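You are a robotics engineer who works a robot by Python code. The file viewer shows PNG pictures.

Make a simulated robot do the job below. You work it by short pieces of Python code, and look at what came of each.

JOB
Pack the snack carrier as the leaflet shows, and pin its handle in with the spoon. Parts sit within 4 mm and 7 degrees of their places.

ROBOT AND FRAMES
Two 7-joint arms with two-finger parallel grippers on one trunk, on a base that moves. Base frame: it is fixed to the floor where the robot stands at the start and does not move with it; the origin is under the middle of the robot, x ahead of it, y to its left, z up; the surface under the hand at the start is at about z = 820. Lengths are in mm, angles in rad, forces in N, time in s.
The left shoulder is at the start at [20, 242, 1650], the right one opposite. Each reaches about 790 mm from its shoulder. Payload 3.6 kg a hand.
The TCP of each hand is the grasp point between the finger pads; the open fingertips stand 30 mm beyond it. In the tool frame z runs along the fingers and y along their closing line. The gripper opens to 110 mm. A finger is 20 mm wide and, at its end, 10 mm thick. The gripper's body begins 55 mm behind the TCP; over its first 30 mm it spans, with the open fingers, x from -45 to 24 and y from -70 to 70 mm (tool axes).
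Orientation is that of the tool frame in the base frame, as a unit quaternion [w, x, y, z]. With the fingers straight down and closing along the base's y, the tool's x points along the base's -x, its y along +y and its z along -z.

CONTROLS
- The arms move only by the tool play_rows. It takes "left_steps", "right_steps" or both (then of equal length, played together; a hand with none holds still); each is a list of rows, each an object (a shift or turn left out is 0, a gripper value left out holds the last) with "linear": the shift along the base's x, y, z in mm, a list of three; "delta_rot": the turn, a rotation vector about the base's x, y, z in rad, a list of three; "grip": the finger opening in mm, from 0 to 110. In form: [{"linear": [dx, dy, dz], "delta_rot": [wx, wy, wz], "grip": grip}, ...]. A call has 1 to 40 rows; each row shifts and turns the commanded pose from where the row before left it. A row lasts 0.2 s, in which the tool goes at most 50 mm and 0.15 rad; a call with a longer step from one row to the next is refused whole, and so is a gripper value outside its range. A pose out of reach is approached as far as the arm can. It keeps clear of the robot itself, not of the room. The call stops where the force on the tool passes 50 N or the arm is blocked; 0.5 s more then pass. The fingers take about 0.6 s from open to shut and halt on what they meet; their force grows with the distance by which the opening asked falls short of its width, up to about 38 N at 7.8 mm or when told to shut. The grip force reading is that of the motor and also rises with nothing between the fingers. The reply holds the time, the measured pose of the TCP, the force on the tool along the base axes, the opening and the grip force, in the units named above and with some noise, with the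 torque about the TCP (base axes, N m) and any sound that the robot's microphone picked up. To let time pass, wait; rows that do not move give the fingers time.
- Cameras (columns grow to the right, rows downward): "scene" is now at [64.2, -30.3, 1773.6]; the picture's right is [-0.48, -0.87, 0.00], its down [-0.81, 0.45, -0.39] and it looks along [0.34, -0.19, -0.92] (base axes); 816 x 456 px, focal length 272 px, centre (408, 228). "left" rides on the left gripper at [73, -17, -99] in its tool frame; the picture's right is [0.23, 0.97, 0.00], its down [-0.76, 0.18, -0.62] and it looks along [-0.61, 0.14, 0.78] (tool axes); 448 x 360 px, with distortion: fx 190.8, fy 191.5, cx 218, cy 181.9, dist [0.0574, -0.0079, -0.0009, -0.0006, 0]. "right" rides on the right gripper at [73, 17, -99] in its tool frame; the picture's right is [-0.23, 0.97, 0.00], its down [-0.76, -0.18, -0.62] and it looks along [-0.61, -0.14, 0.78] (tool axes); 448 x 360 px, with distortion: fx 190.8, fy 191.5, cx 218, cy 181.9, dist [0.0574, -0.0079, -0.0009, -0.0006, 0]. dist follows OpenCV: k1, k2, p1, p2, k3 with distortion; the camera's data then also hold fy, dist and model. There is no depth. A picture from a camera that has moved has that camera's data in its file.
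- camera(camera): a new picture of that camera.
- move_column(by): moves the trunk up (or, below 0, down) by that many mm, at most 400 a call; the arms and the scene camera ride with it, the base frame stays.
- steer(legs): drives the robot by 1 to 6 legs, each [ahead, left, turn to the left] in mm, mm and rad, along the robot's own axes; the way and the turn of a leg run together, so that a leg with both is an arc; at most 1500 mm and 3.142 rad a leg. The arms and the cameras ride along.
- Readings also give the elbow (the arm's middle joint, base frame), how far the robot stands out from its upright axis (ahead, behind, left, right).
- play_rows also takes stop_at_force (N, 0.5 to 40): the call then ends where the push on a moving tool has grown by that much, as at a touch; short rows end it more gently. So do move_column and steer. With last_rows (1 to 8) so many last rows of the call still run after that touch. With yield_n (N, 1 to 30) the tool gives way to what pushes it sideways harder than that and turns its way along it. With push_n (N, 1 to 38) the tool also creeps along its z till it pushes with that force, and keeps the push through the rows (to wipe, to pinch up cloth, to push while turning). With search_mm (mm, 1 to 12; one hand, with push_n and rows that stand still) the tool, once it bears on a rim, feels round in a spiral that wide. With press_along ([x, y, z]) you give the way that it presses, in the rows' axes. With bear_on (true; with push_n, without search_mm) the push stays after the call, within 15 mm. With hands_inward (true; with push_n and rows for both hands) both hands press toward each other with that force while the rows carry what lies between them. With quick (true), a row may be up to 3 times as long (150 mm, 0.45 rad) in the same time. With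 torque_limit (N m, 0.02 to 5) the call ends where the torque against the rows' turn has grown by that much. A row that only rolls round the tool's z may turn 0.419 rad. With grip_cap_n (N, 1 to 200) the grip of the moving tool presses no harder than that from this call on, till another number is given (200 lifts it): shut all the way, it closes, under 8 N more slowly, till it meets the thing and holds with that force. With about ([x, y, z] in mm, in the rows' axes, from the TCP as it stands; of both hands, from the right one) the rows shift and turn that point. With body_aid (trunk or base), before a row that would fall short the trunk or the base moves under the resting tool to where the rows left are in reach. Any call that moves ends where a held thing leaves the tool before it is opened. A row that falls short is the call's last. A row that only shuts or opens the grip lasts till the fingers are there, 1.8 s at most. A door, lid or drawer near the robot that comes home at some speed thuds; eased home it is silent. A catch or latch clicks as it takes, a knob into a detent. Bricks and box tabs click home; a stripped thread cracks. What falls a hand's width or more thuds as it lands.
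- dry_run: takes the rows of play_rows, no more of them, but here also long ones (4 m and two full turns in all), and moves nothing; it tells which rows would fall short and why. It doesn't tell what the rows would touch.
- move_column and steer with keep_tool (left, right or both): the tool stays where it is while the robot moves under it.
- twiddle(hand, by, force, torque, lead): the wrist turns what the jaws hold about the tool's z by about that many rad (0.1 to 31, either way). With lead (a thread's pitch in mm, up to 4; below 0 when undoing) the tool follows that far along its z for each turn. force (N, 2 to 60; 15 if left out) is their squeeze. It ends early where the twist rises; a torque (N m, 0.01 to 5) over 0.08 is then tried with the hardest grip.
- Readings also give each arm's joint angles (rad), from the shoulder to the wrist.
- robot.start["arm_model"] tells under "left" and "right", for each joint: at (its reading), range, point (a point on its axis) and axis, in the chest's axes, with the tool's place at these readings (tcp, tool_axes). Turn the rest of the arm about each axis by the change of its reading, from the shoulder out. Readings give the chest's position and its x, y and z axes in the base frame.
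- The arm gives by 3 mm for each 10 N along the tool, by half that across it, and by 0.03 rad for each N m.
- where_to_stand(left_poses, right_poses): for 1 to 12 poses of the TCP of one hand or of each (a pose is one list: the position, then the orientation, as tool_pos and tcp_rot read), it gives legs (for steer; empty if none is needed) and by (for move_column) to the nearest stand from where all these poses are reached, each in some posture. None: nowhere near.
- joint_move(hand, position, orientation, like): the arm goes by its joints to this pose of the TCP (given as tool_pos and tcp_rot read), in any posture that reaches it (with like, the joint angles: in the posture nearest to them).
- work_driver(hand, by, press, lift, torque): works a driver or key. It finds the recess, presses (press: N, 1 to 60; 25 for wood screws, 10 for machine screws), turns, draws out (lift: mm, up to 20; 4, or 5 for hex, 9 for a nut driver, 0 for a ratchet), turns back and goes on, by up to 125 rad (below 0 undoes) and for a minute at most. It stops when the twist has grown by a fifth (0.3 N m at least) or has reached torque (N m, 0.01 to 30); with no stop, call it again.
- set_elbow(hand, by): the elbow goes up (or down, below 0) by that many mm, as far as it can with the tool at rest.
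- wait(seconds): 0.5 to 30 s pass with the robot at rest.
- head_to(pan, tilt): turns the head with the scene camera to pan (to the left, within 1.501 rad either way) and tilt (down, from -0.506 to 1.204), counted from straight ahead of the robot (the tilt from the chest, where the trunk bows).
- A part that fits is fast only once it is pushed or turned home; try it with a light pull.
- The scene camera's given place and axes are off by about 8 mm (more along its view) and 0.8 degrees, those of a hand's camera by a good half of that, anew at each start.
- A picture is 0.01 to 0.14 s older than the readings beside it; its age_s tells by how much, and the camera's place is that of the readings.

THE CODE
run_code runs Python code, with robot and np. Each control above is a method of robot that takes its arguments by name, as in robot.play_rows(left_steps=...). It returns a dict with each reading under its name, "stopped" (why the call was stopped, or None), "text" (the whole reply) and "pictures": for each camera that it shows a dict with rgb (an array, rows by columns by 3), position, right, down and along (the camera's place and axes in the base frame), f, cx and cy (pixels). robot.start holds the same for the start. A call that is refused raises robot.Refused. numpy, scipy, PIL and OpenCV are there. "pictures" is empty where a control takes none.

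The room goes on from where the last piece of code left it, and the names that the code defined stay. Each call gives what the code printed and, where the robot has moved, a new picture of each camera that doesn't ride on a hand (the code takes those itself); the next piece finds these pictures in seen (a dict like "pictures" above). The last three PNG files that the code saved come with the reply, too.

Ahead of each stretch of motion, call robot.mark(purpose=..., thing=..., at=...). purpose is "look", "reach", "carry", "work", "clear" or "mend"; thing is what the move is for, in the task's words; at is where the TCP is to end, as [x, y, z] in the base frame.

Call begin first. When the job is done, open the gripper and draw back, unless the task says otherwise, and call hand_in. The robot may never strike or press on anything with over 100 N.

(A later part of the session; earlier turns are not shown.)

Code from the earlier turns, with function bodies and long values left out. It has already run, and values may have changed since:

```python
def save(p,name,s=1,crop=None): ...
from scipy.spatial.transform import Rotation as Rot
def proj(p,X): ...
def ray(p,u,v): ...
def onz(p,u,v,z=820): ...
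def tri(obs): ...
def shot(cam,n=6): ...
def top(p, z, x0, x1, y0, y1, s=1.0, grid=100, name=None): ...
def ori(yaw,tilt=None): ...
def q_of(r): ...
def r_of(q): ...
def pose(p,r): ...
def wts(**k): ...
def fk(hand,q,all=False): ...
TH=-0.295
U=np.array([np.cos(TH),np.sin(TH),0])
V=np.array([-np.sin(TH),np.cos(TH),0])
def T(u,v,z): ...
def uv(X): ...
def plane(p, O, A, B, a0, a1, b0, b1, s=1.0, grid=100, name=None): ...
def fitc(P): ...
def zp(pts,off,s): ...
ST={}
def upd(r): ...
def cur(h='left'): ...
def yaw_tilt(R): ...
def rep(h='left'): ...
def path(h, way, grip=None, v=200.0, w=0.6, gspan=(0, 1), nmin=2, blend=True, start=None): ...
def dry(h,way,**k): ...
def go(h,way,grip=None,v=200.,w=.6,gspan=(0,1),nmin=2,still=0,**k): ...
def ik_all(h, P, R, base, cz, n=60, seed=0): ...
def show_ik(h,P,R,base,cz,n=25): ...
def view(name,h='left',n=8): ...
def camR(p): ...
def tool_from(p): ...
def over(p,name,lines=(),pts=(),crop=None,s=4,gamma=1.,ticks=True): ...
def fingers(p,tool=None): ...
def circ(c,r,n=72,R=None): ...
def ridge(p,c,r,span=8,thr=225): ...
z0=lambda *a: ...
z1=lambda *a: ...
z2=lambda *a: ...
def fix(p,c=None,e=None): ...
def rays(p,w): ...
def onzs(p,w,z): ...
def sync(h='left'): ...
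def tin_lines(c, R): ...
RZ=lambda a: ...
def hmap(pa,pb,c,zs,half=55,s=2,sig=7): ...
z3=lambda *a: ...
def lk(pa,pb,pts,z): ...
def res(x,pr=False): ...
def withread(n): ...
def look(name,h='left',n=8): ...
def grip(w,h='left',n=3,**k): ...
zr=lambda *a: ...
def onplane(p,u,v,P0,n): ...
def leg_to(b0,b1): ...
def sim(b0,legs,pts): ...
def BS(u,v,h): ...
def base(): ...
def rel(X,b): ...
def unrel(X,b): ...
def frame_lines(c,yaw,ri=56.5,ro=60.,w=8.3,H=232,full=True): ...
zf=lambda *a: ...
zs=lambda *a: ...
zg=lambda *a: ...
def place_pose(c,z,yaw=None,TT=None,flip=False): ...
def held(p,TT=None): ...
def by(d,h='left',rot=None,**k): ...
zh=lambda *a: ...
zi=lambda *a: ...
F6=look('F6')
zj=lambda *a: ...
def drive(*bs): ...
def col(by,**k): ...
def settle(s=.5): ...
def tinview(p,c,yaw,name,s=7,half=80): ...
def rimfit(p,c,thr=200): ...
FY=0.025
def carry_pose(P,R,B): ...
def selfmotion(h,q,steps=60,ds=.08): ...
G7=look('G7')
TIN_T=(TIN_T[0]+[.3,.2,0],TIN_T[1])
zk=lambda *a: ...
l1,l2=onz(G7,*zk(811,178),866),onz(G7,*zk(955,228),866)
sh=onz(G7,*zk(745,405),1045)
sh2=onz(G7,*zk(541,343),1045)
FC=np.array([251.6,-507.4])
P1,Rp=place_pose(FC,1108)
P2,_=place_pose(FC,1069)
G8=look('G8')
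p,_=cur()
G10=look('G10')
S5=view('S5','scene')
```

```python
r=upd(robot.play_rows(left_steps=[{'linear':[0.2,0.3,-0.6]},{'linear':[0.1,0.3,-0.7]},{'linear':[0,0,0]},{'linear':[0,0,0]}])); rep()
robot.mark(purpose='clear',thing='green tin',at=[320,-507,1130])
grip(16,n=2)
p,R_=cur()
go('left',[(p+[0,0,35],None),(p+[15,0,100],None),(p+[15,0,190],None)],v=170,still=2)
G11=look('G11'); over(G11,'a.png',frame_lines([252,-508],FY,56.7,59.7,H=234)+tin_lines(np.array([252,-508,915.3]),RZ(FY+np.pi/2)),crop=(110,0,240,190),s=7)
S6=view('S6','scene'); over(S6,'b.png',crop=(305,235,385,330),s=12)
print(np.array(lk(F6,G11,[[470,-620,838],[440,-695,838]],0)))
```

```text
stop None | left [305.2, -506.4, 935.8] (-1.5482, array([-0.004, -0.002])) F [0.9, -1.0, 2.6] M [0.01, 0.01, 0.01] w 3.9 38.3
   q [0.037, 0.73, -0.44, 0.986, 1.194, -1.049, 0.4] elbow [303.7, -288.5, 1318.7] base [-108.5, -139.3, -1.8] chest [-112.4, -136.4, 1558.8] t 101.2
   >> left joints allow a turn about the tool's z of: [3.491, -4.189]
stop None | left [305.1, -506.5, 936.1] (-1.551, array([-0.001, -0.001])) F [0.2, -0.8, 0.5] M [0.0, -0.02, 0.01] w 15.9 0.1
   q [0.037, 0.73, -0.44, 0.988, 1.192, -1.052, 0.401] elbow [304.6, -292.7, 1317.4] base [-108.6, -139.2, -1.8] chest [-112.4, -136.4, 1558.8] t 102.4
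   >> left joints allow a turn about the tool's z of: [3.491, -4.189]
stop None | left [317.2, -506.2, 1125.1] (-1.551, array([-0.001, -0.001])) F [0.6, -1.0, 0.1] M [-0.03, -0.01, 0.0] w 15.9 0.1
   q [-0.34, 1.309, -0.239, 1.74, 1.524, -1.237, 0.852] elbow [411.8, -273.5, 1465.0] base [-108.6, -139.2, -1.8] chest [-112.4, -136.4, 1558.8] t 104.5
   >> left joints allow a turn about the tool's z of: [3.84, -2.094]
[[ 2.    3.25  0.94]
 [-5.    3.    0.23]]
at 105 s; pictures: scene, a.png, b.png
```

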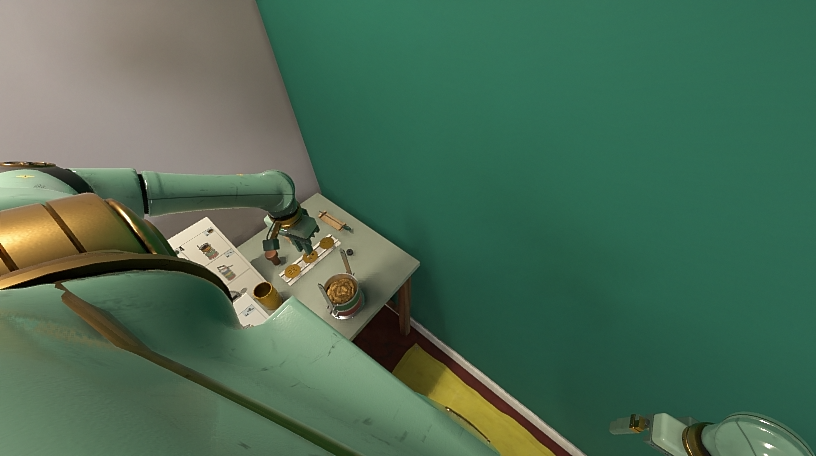

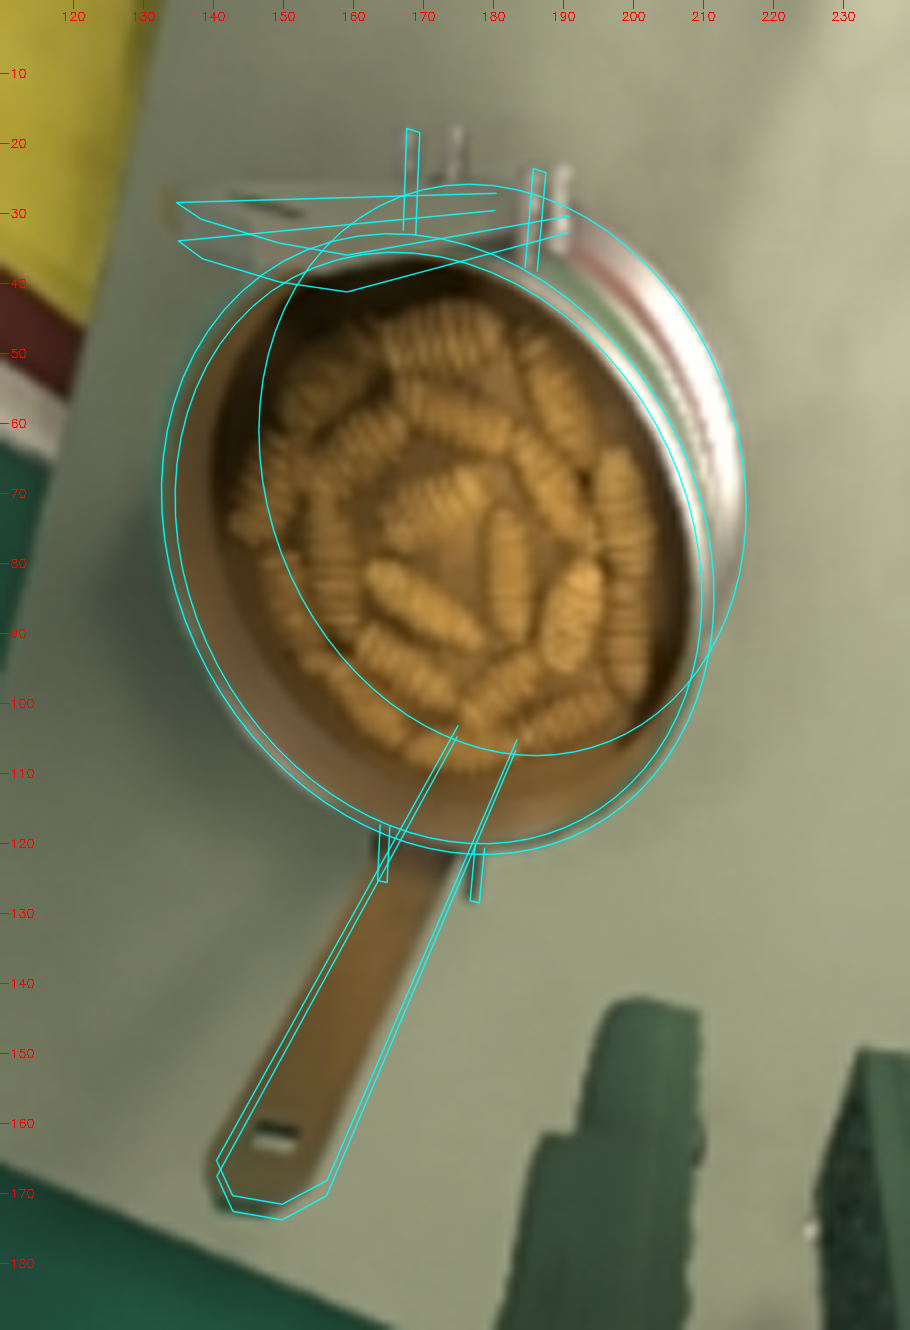

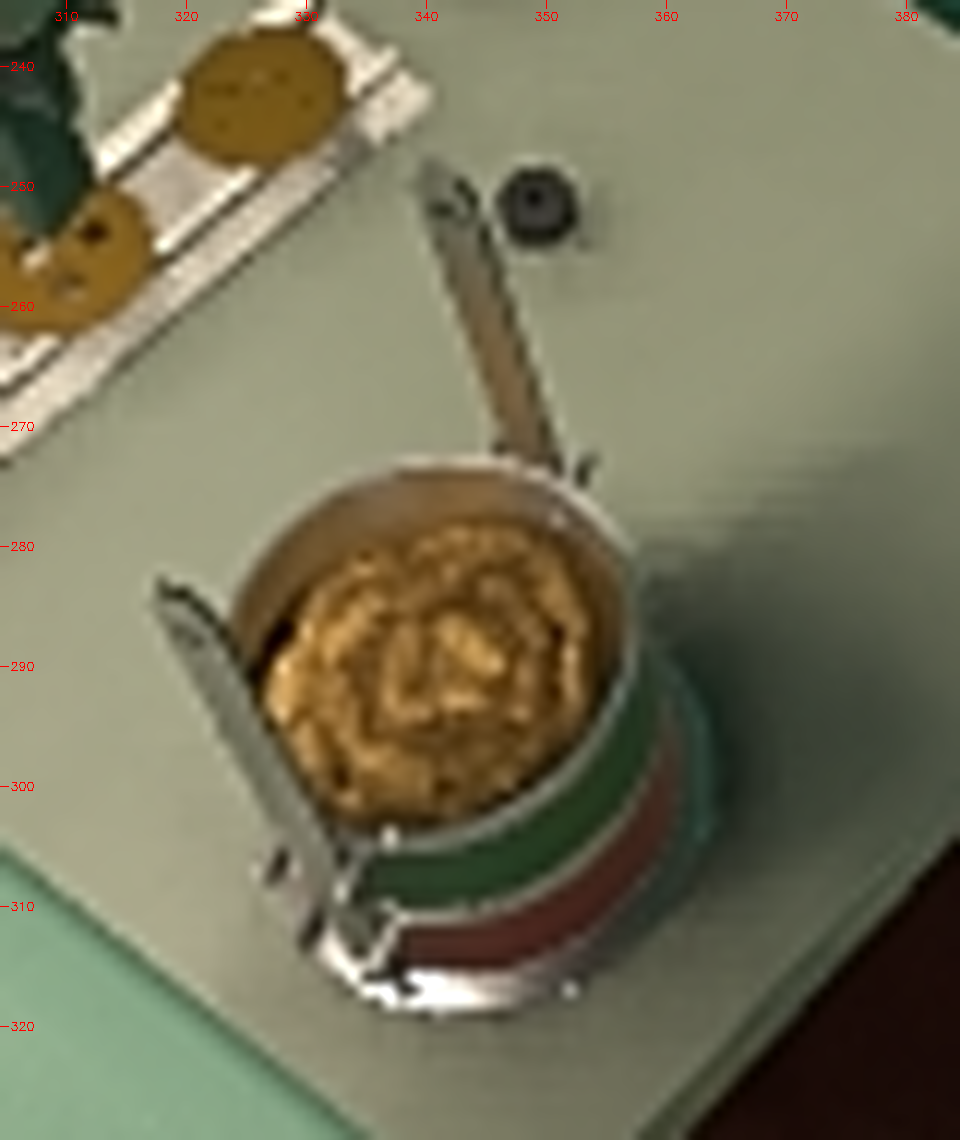

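```python
BY=BS(90,770,-1.55)
Gy=T(795,649,1165)
Pc,Rc=carry_pose(Gy-T(15,0,0),ori(TH-.015),BY); print(uv(Pc),rel(Gy,BY))
robot.mark(purpose='reach',thing='yellow tin',at=T(795,649,887).tolist())
p,_=cur()
way=[(Pc,Rc)]
mid=BS(-20,430,-1.8)
sim(base(),[leg_to(base(),mid),leg_to(mid,BY)],[(135,234),(-270,0)])
if 'every row' in dry('left',way):
    go('left',way,grip=19)
    drive(mid,BY); print(uv(cur()[0]),uv(np.r_[base()[:2],0]))
    Y1=look('Y1'); plane(Y1,[0,0,867],U,V,650,920,520,900,4,50,'a.png')
    R1=look('R1','right'); save(R1,'b.png',2)
```

```text
[ 575.176 -452.708 1165.   ] [ 333.971  632.558 1165.   ]
end [309.982 710.571  -1.55 ]
(135, 234) u 180.0 354.0 v -272.0 714.0
(-270, 0) u -80.0 6.0 v 117.0 1027.0
10 every row is in reach
stop None | left [421.1, -600.2, 1164.5] (-0.5574, array([-0.007,  0.004])) F [0.4, 0.3, 0.8] M [0.02, 0.0, 0.0] w 19.0 0.0
   q [0.187, 1.173, -0.319, 1.157, 1.719, -1.569, 1.436] elbow [382.4, -324.6, 1431.9] base [-108.6, -139.2, -1.8] chest [-112.3, -136.6, 1558.8] t 107.0
   >> left joints allow a turn about the tool's z of: [4.363, -1.571]
stop None | left [939.9, 407.8, 1164.4] (-0.301, array([-0.004, -0.001])) F [0.5, -0.3, 0.2] M [0.0, 0.0, -0.01] w 19.0 0.0
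   q [0.185, 1.175, -0.319, 1.159, 1.717, -1.567, 1.436] elbow [834.2, 663.6, 1435.8] base [307.4, 719.9, -1.541] chest [306.7, 720.9, 1559.3] t 113.6
[ 780.735  663.45  1164.4  ] [ 84.817 778.175   0.   ]
at 114 s; pictures: scene, a.png, b.png
```

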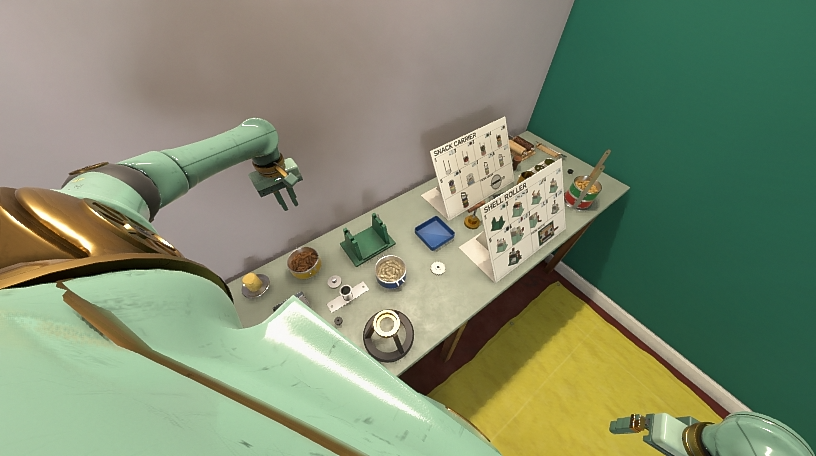

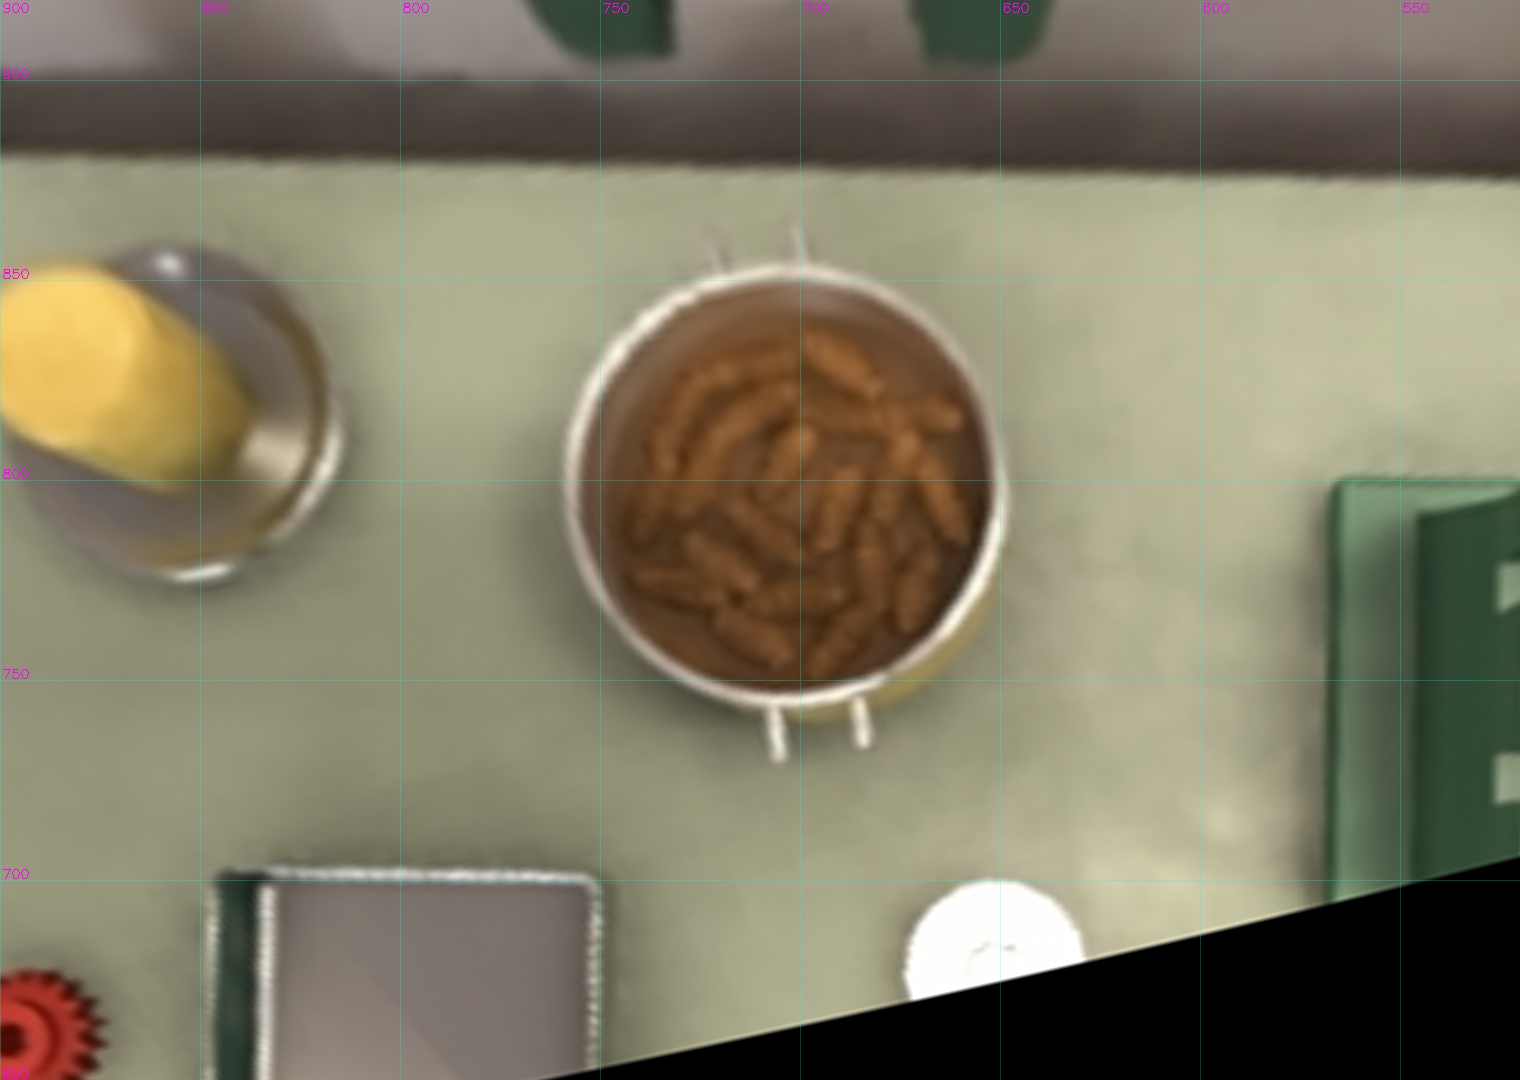

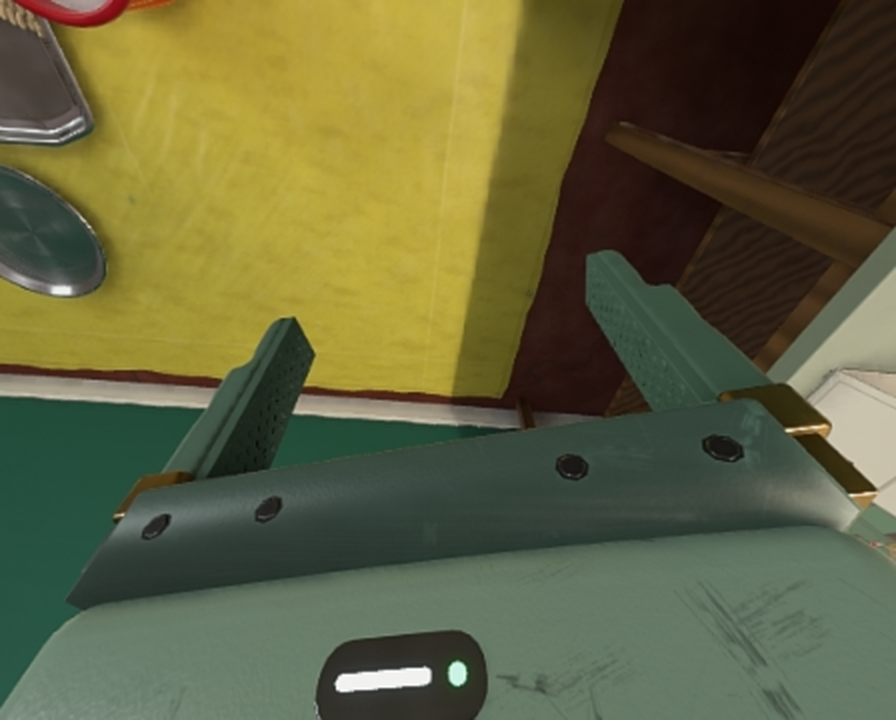

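```python
plane(R1,[0,0,0],U,V,-1200,500,-800,1200,.5,100,'b.png')
yy=TH+.126; cy_=T(798.7,703.5,866.7)
col(-238); settle()
Y2=look('Y2'); tinview(Y2,cy_,yy,'a.png')
```

```text
stop None | left [939.7, 407.8, 926.5] (-0.301, array([-0.004, -0.001])) F [-0.2, 0.2, 0.0] M [0.02, -0.03, 0.0] w 19.0 0.0
   q [0.168, 1.292, -0.421, 1.236, 1.806, -1.422, 1.422] elbow [843.1, 659.5, 1224.4] base [307.3, 719.7, -1.541] chest [305.1, 701.4, 1321.8] t 117.0
settled [939.7, 407.5, 926.1] (-0.301, array([-0.004, -0.001])) [-0.7, -0.3, -0.5] [-0.01, -0.02, -0.01] 19.0
at 118 s; pictures: scene, b.png, a.png
```

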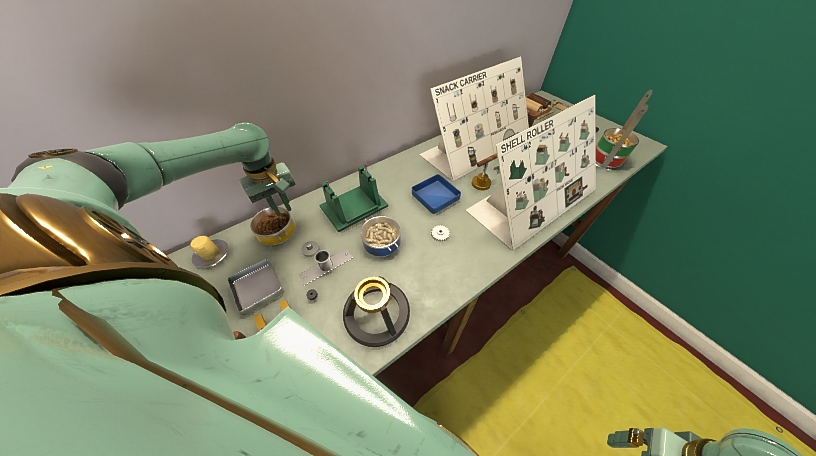

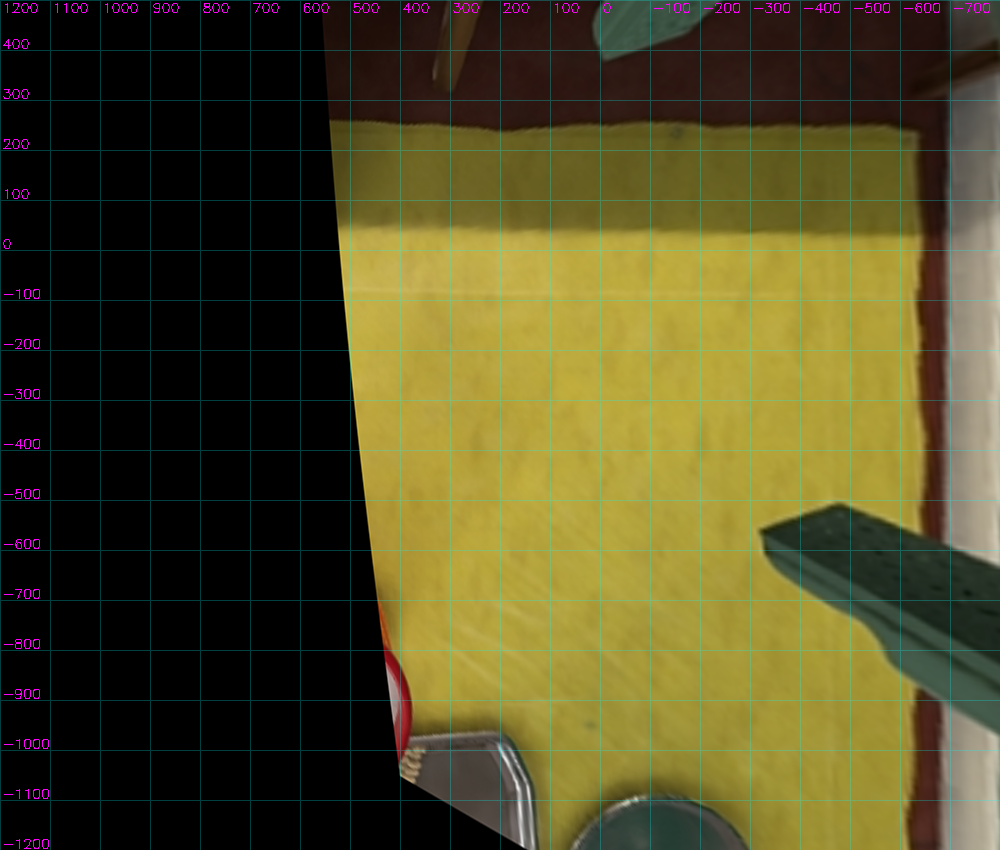

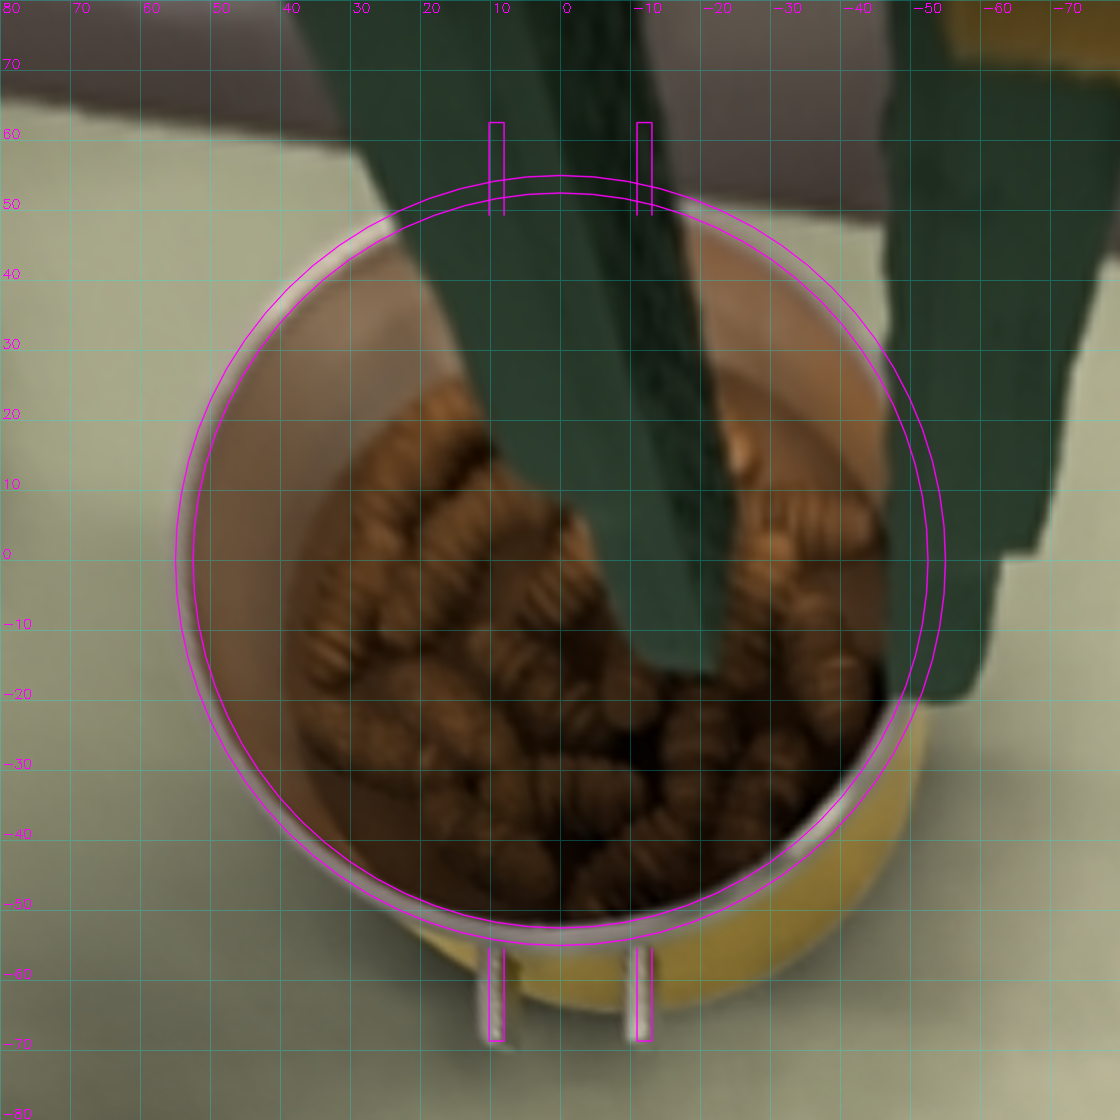

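```python
yy=TH+.116; cy_=cy_+RZ(yy).apply([0,.2,0])
G=cy_+RZ(yy).apply([0,-53.3,0]); G[2]=886.6
Rg=ori(yy,[0,.002,0])
way=[(G+[0,0,24],Rg),(G+[0,0,6],Rg)]
if 'every row' in dry('left',way+[(G,Rg)]):
    go('left',way,v=60,still=1)
    go('left',[(G,None)],v=10,stop_at_force=3,still=1)
Y3=look('Y3'); tinview(Y3,cy_,yy,'a.png'); print(G)
```

```text
4 every row is in reach
stop None | left [959.3, 389.4, 893.8] (-0.1782, array([-0.002,  0.   ])) F [0.2, 0.5, 0.0] M [-0.01, 0.01, 0.03] w 19.0 0.1
   q [0.37, 1.11, -0.456, 0.948, 1.691, -1.473, 1.395] elbow [825.4, 624.8, 1185.6] base [307.3, 719.7, -1.541] chest [305.1, 701.1, 1321.7] t 119.2
   >> left joints allow a turn about the tool's z of: [4.363, -1.571]
stop None | left [958.9, 389.4, 887.7] (-0.1782, array([-0.002,  0.   ])) F [0.0, 0.7, 1.8] M [0.05, -0.07, 0.02] w 19.0 0.1
   q [0.382, 1.091, -0.459, 0.92, 1.674, -1.463, 1.377] elbow [822.4, 619.9, 1179.8] base [307.3, 719.7, -1.541] chest [304.6, 701.4, 1321.7] t 120.8
   >> left joints allow a turn about the tool's z of: [4.363, -1.571]
[959.279 388.645 886.6  ]
at 121 s; pictures: scene, a.png
```

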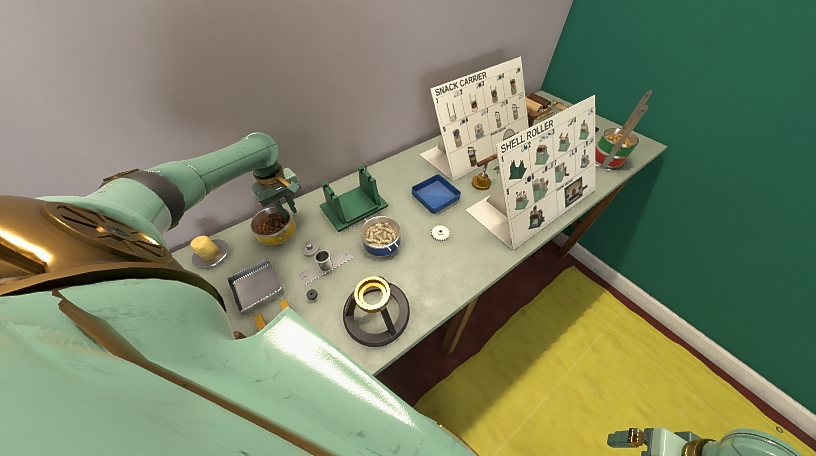

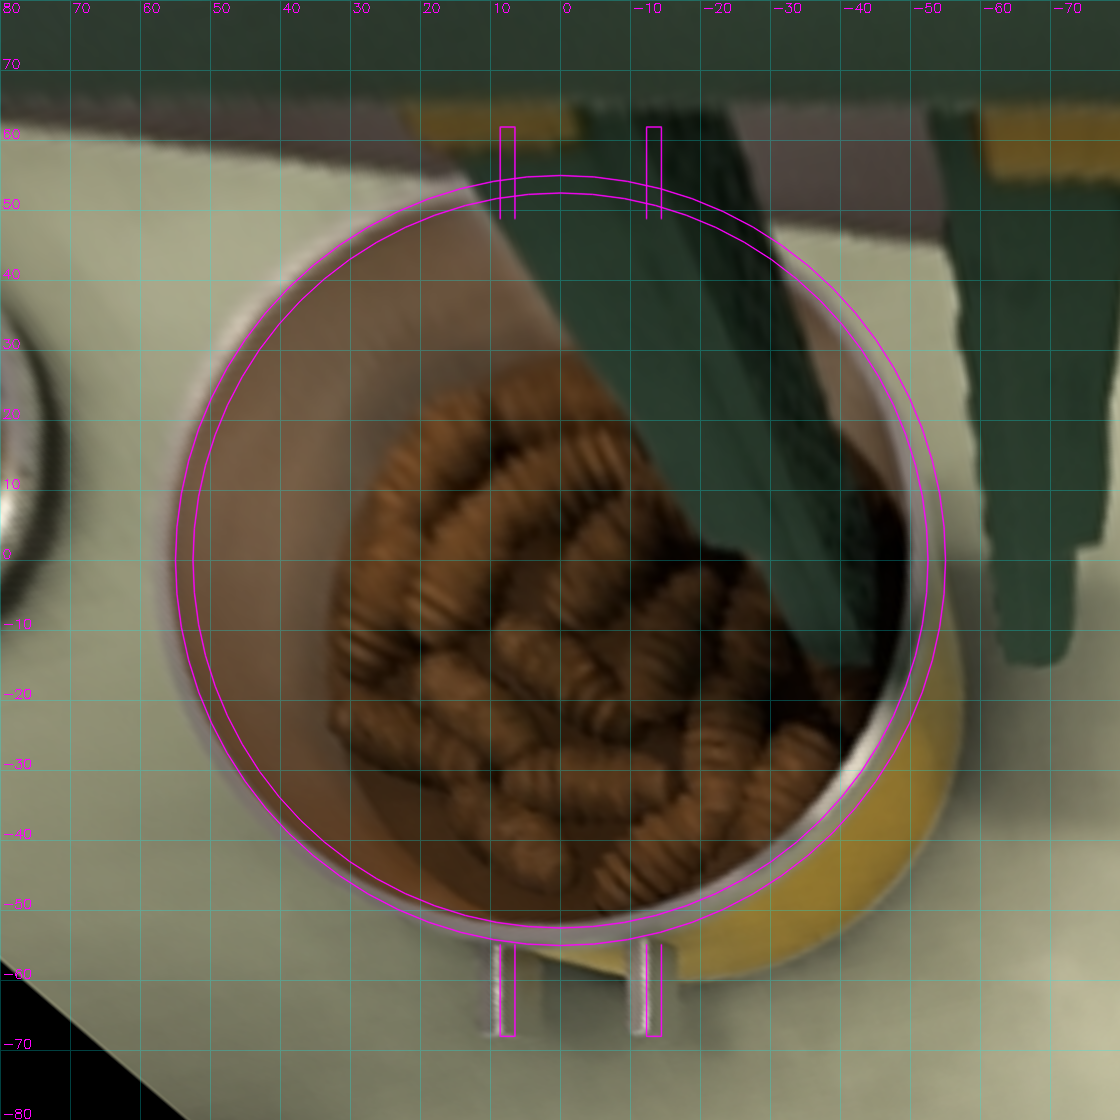

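```python
d=RZ(yy).apply([.5,1.5,0.2])
r=upd(robot.play_rows(left_steps=[{'linear':d.tolist(),'grip':0}]+[{'linear':[0,0,0]}]*4)); rep()
if ST['left_width']<6 and ST['left_finger_force']>30:
    robot.mark(purpose='carry',thing='yellow tin',at=[198,-508,980])
    col(275)
    TIN_T=(np.array([0,53.4,19.9]),Rot.from_matrix(np.diag([1.,-1,-1])))
    Y4=look('Y4'); c_,R_=held(Y4); over(Y4,'a.png',tin_lines(c_,R_),crop=(200,60,380,240),s=7)
    FC=np.array([251.,-508.3])
    BF3=BS(-70,-170,-1.75)
    Pp,Rp=place_pose(FC,1150); Pc,Rc=carry_pose(Pp,Rp,BF3); print(uv(Pc),rel(Pp,BF3))
    mid=BS(-30,430,-1.75)
    sim(base(),[leg_to(base(),mid),leg_to(mid,BF3)],[tuple(rel(np.r_[FC,0],BF3)[:2])]); print(uv(unrel(rel(np.r_[FC,0],BF3),mid)))
    dry('left',[(Pc,Rc)])
```

```text
stop None | left [959.9, 389.7, 887.3] (-0.1782, array([0., 0.])) F [-1.1, -0.7, 0.3] M [-0.02, -0.06, 0.0] w 3.7 38.4
   q [0.374, 1.098, -0.457, 0.927, 1.677, -1.457, 1.379] elbow [821.3, 624.7, 1179.3] base [307.3, 719.7, -1.541] chest [304.9, 701.1, 1321.7] t 121.9
   >> left joints allow a turn about the tool's z of: [4.363, -1.571]
stop None | left [960.0, 388.0, 1160.0] (-0.1782, array([-0.002, -0.002])) F [0.5, 0.0, -2.0] M [-0.12, 0.03, 0.01] w 3.7 38.0
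   q [0.407, 0.979, -0.328, 0.803, 1.536, -1.55, 1.337] elbow [803.4, 614.9, 1438.4] base [307.3, 719.7, -1.541] chest [306.5, 719.2, 1596.7] t 125.7
[ 537.148  607.949 1169.9  ] [ 305.475  374.465 1169.9  ]
end [-116.402 -142.305   -1.75 ]
(np.float64(294.64641125199205), np.float64(426.75557149418734)) u 388.0 581.0 v -413.0 626.0
[427.94  186.633   0.   ]
12 every row is in reach
at 126 s; pictures: scene, a.png
```

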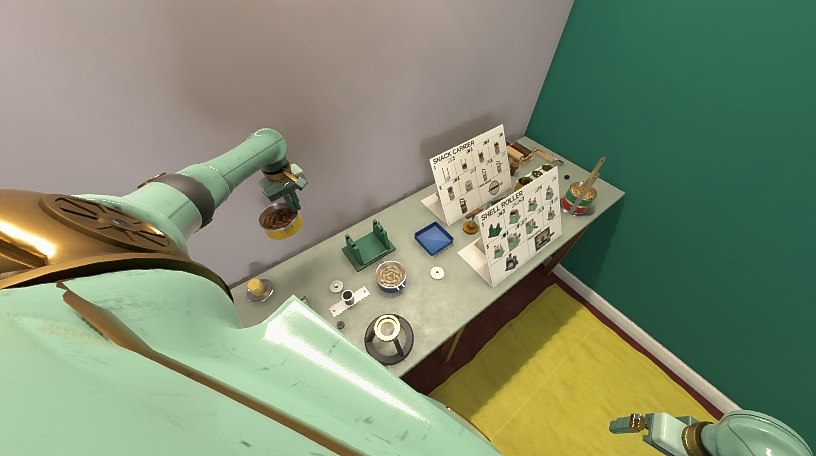

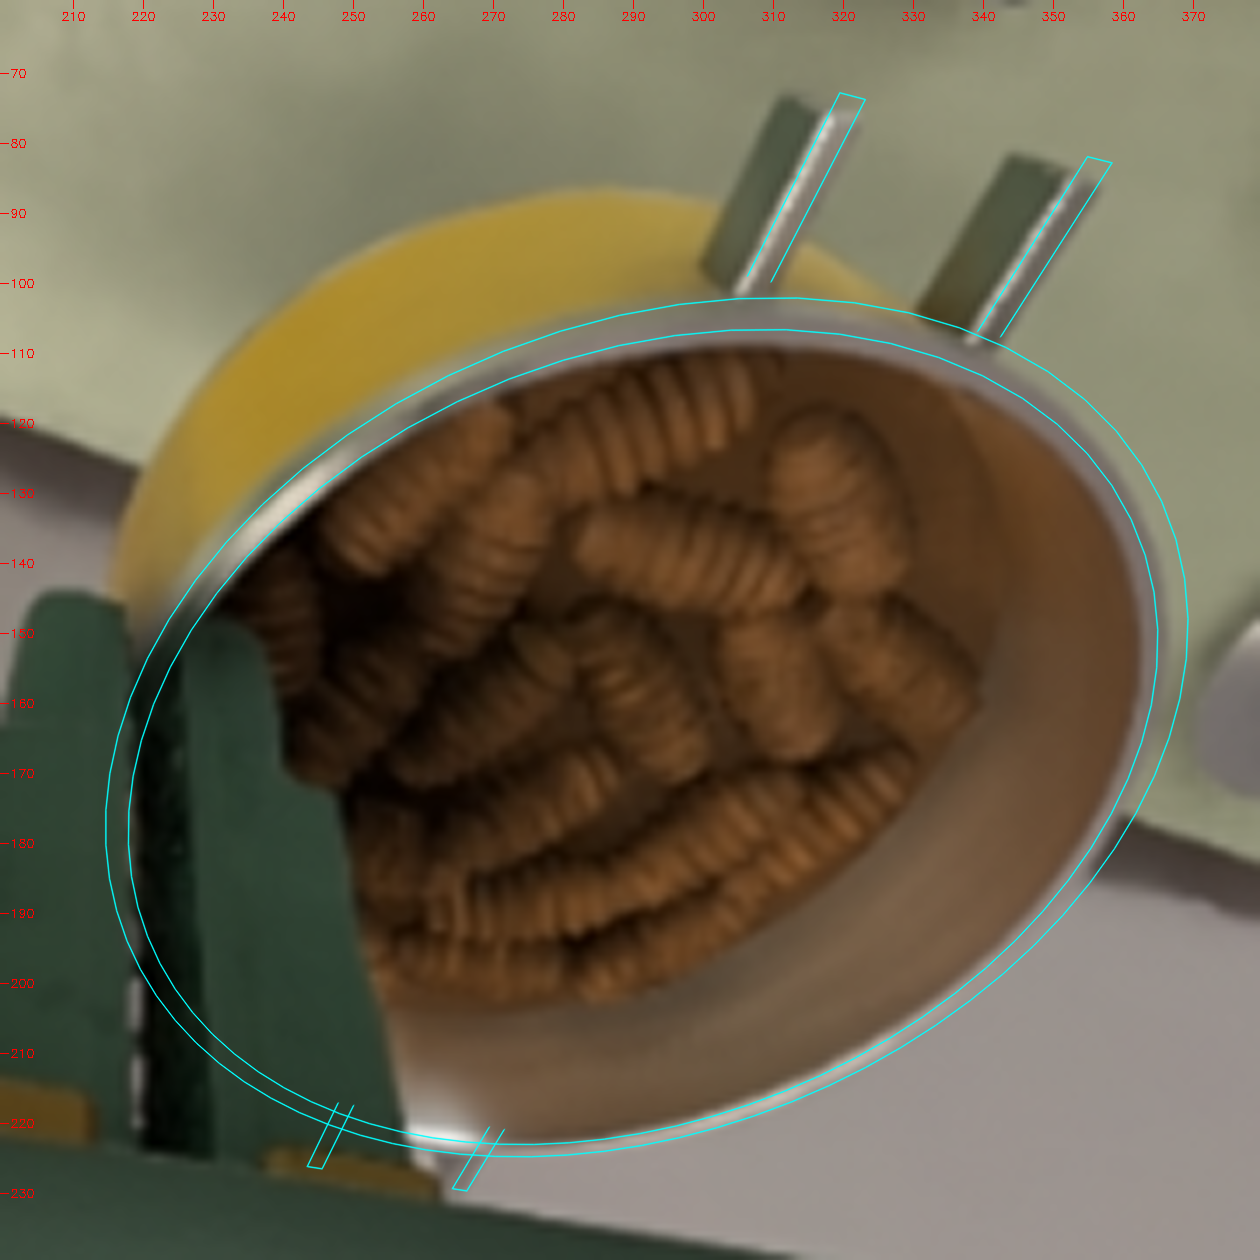

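```python
TIN_T=(np.array([-1.3,53.1,20.2]),Rot.from_matrix(np.diag([1.,-1,-1])))
Pp,Rp=place_pose(FC,1175); Pc,Rc=carry_pose(Pp,Rp,BF3); mid=BS(-45,430,-1.75)
if 'every row' in dry('left',[(Pc,Rc)]):
    go('left',[(Pc,Rc)])
    drive(mid,BF3)
    Pp,Rp=place_pose(FC,1112)
    go('left',[(Pp,Rp)],v=80,still=3)
    Y5=look('Y5'); print(held(Y5)[0])
    over(Y5,'a.png',crop=(200,35,330,130),s=10)
    over(Y5,'b.png',frame_lines(FC,FY,56.7,59.7,H=234)+tin_lines(np.r_[FC,915.3],RZ(FY+np.pi/2)),crop=(200,35,330,130),s=8)
```

```text
12 every row is in reach
stop None | left [690.5, 428.4, 1197.9] (-1.337, array([-0.002,  0.004])) F [0.0, -0.1, -2.0] M [-0.05, 0.08, 0.01] w 3.7 38.0
   q [0.056, 1.101, -0.471, 1.988, 1.499, -1.716, 1.318] elbow [821.9, 680.9, 1443.5] base [307.3, 719.7, -1.541] chest [306.0, 719.4, 1596.6] t 128.5
   >> left joints allow a turn about the tool's z of: [4.189, -1.571]
stop None | left [197.9, -512.5, 1197.8] (-1.5425, array([0.003, 0.   ])) F [-0.5, 0.4, -1.5] M [-0.05, 0.13, 0.03] w 3.7 38.6
   q [0.058, 1.1, -0.475, 1.99, 1.494, -1.719, 1.325] elbow [375.2, -290.4, 1442.1] base [-118.2, -142.9, -1.746] chest [-118.9, -146.5, 1594.8] t 138.5
stop None | left [197.4, -507.6, 1132.1] (-1.5425, array([0.003, 0.   ])) F [0.6, 0.1, -2.3] M [-0.01, 0.11, 0.0] w 3.7 38.7
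   q [0.021, 0.976, -0.522, 1.827, 1.316, -1.587, 1.196] elbow [355.1, -281.2, 1410.2] base [-118.2, -142.7, -1.746] chest [-119.1, -146.8, 1594.8] t 140.3
   >> left joints allow a turn about the tool's z of: [4.189, -2.443]
[ 250.572 -507.397 1112.05 ]
at 140 s; pictures: scene, a.png, b.png
```

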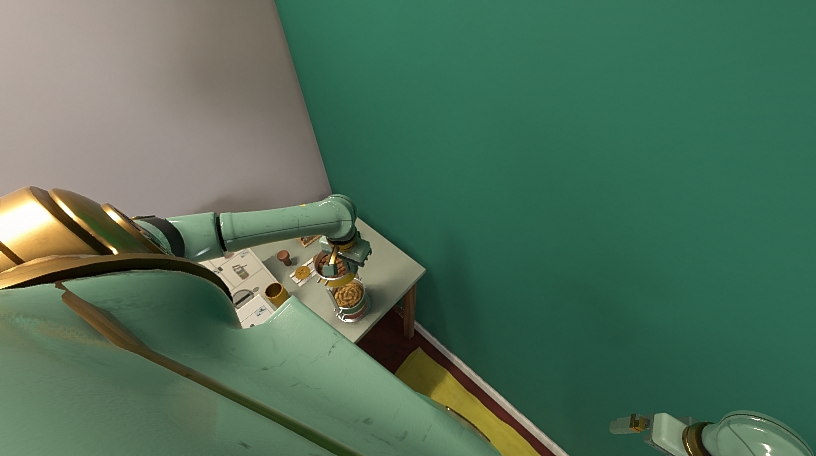

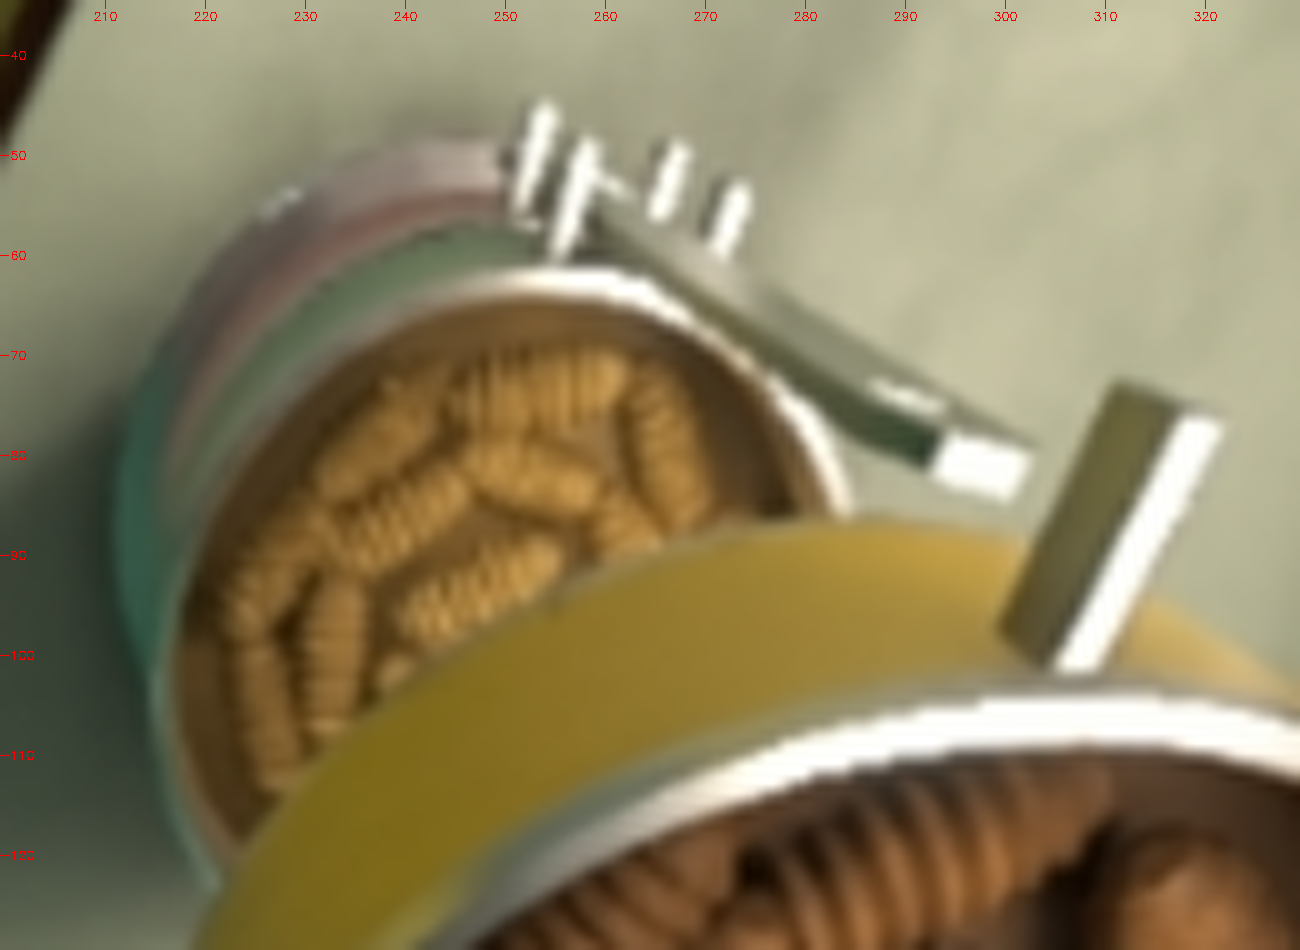

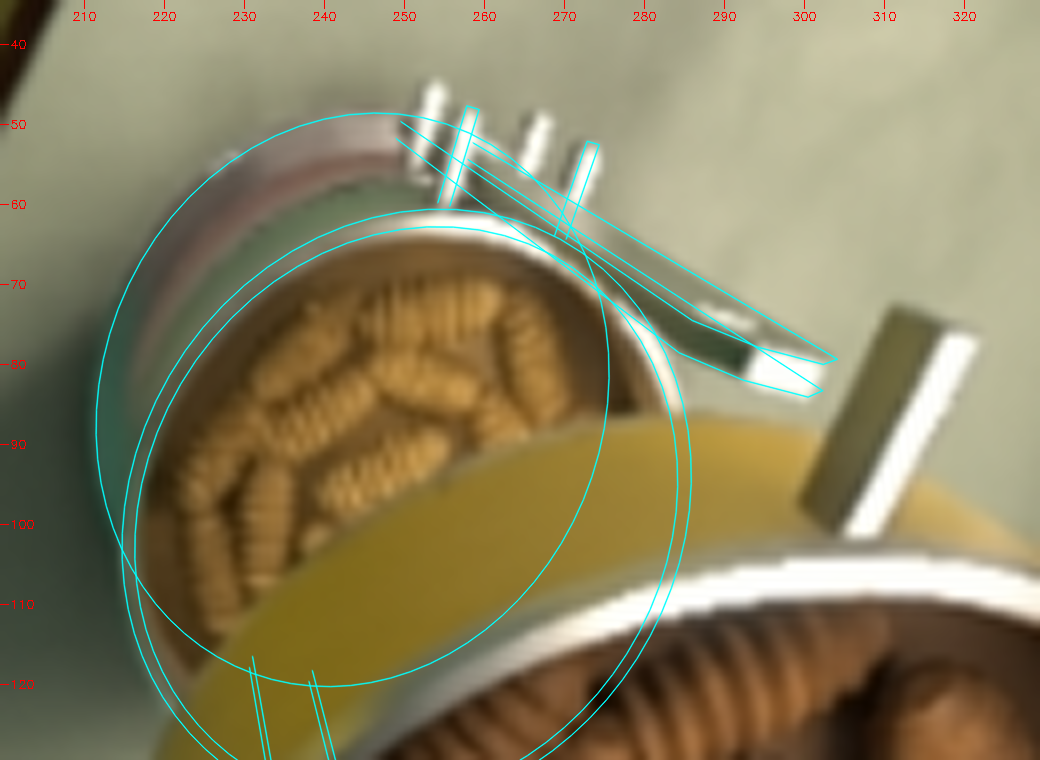

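```python
p,_=cur()
go('left',[(p+[.2,-.9,-8],None),([p[0]+.2,p[1]-.9,989],None)],v=24,stop_at_force=4,still=1)
Y6=look('Y6'); print(held(Y6)[0]); over(Y6,'a.png',tin_lines(*held(Y6))+tin_lines(np.r_[held(Y6)[0][:2],915.3],RZ(FY+np.pi/2)),crop=(200,50,370,160),s=8)
```

```text
stop None | left [197.5, -508.6, 987.9] (-1.5425, array([0.003, 0.   ])) F [-0.1, 0.3, -2.8] M [-0.03, 0.12, 0.03] w 3.7 37.8
   q [0.094, 0.672, -0.618, 1.255, 1.04, -1.216, 0.824] elbow [285.1, -288.0, 1342.4] base [-118.2, -142.8, -1.746] chest [-119.1, -146.8, 1594.8] t 147.1
   >> left joints allow a turn about the tool's z of: [4.014, -2.967]
[ 250.672 -508.397  967.85 ]
at 147 s; pictures: scene, a.png
```

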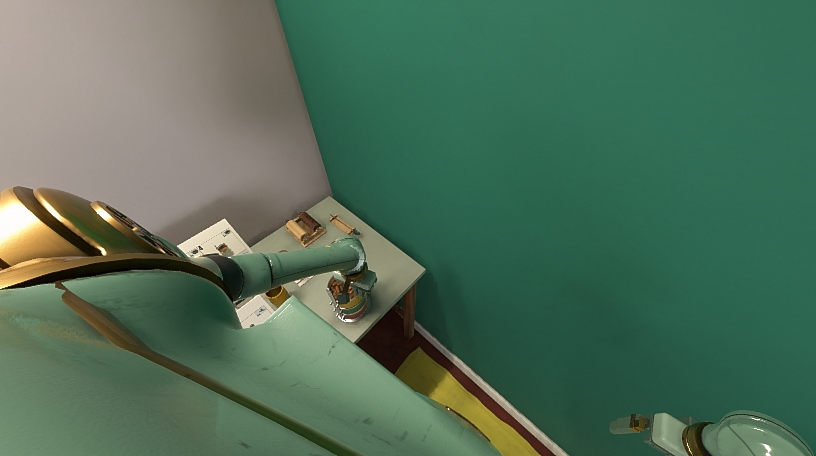

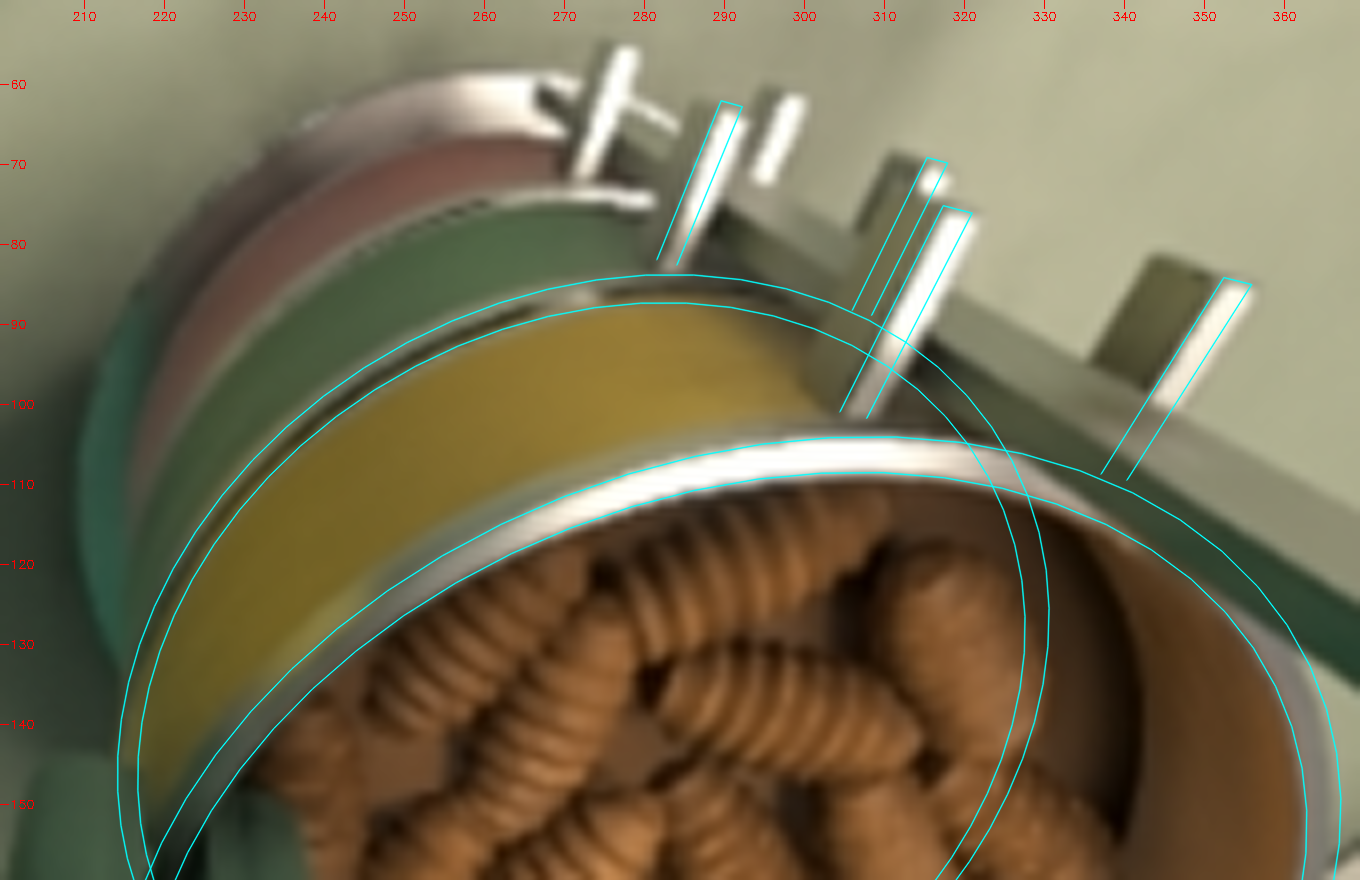

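```python
p,_=cur()
go('left',[(p+[.2,-.6,-3],None),(p+[.2,-.6,-14],None)],v=9,stop_at_force=4.5,still=2)
Y7=look('Y7'); print(held(Y7)[0]); over(Y7,'a.png',tin_lines(*held(Y7))+tin_lines(np.r_[held(Y7)[0][:2],915.3],RZ(FY+np.pi/2))[2:],crop=(200,50,370,160),s=8)
```

```text
stop stopped in row 8 (left hand): the force on the tool changed by as much as was asked; the commanded pose now lies on the row's line, as far along as the tool got | left [197.4, -508.8, 981.9] (-1.5425, array([0.003, 0.   ])) F [0.1, -0.7, -2.0] M [0.01, 0.14, -0.02] w 3.7 38.0
   q [0.103, 0.654, -0.623, 1.218, 1.03, -1.196, 0.805] elbow [280.0, -287.3, 1338.6] base [-118.2, -142.8, -1.746] chest [-119.2, -146.8, 1594.7] t 149.2
   >> left joints allow a turn about the tool's z of: [4.014, -2.967]
   >> stopped in row 8 (left hand): the force on the tool changed by as much as was asked; the commanded pose now lies on the row's line, as far along as the tool got
[ 250.572 -508.597  961.85 ]
at 149 s; pictures: scene, a.png
```

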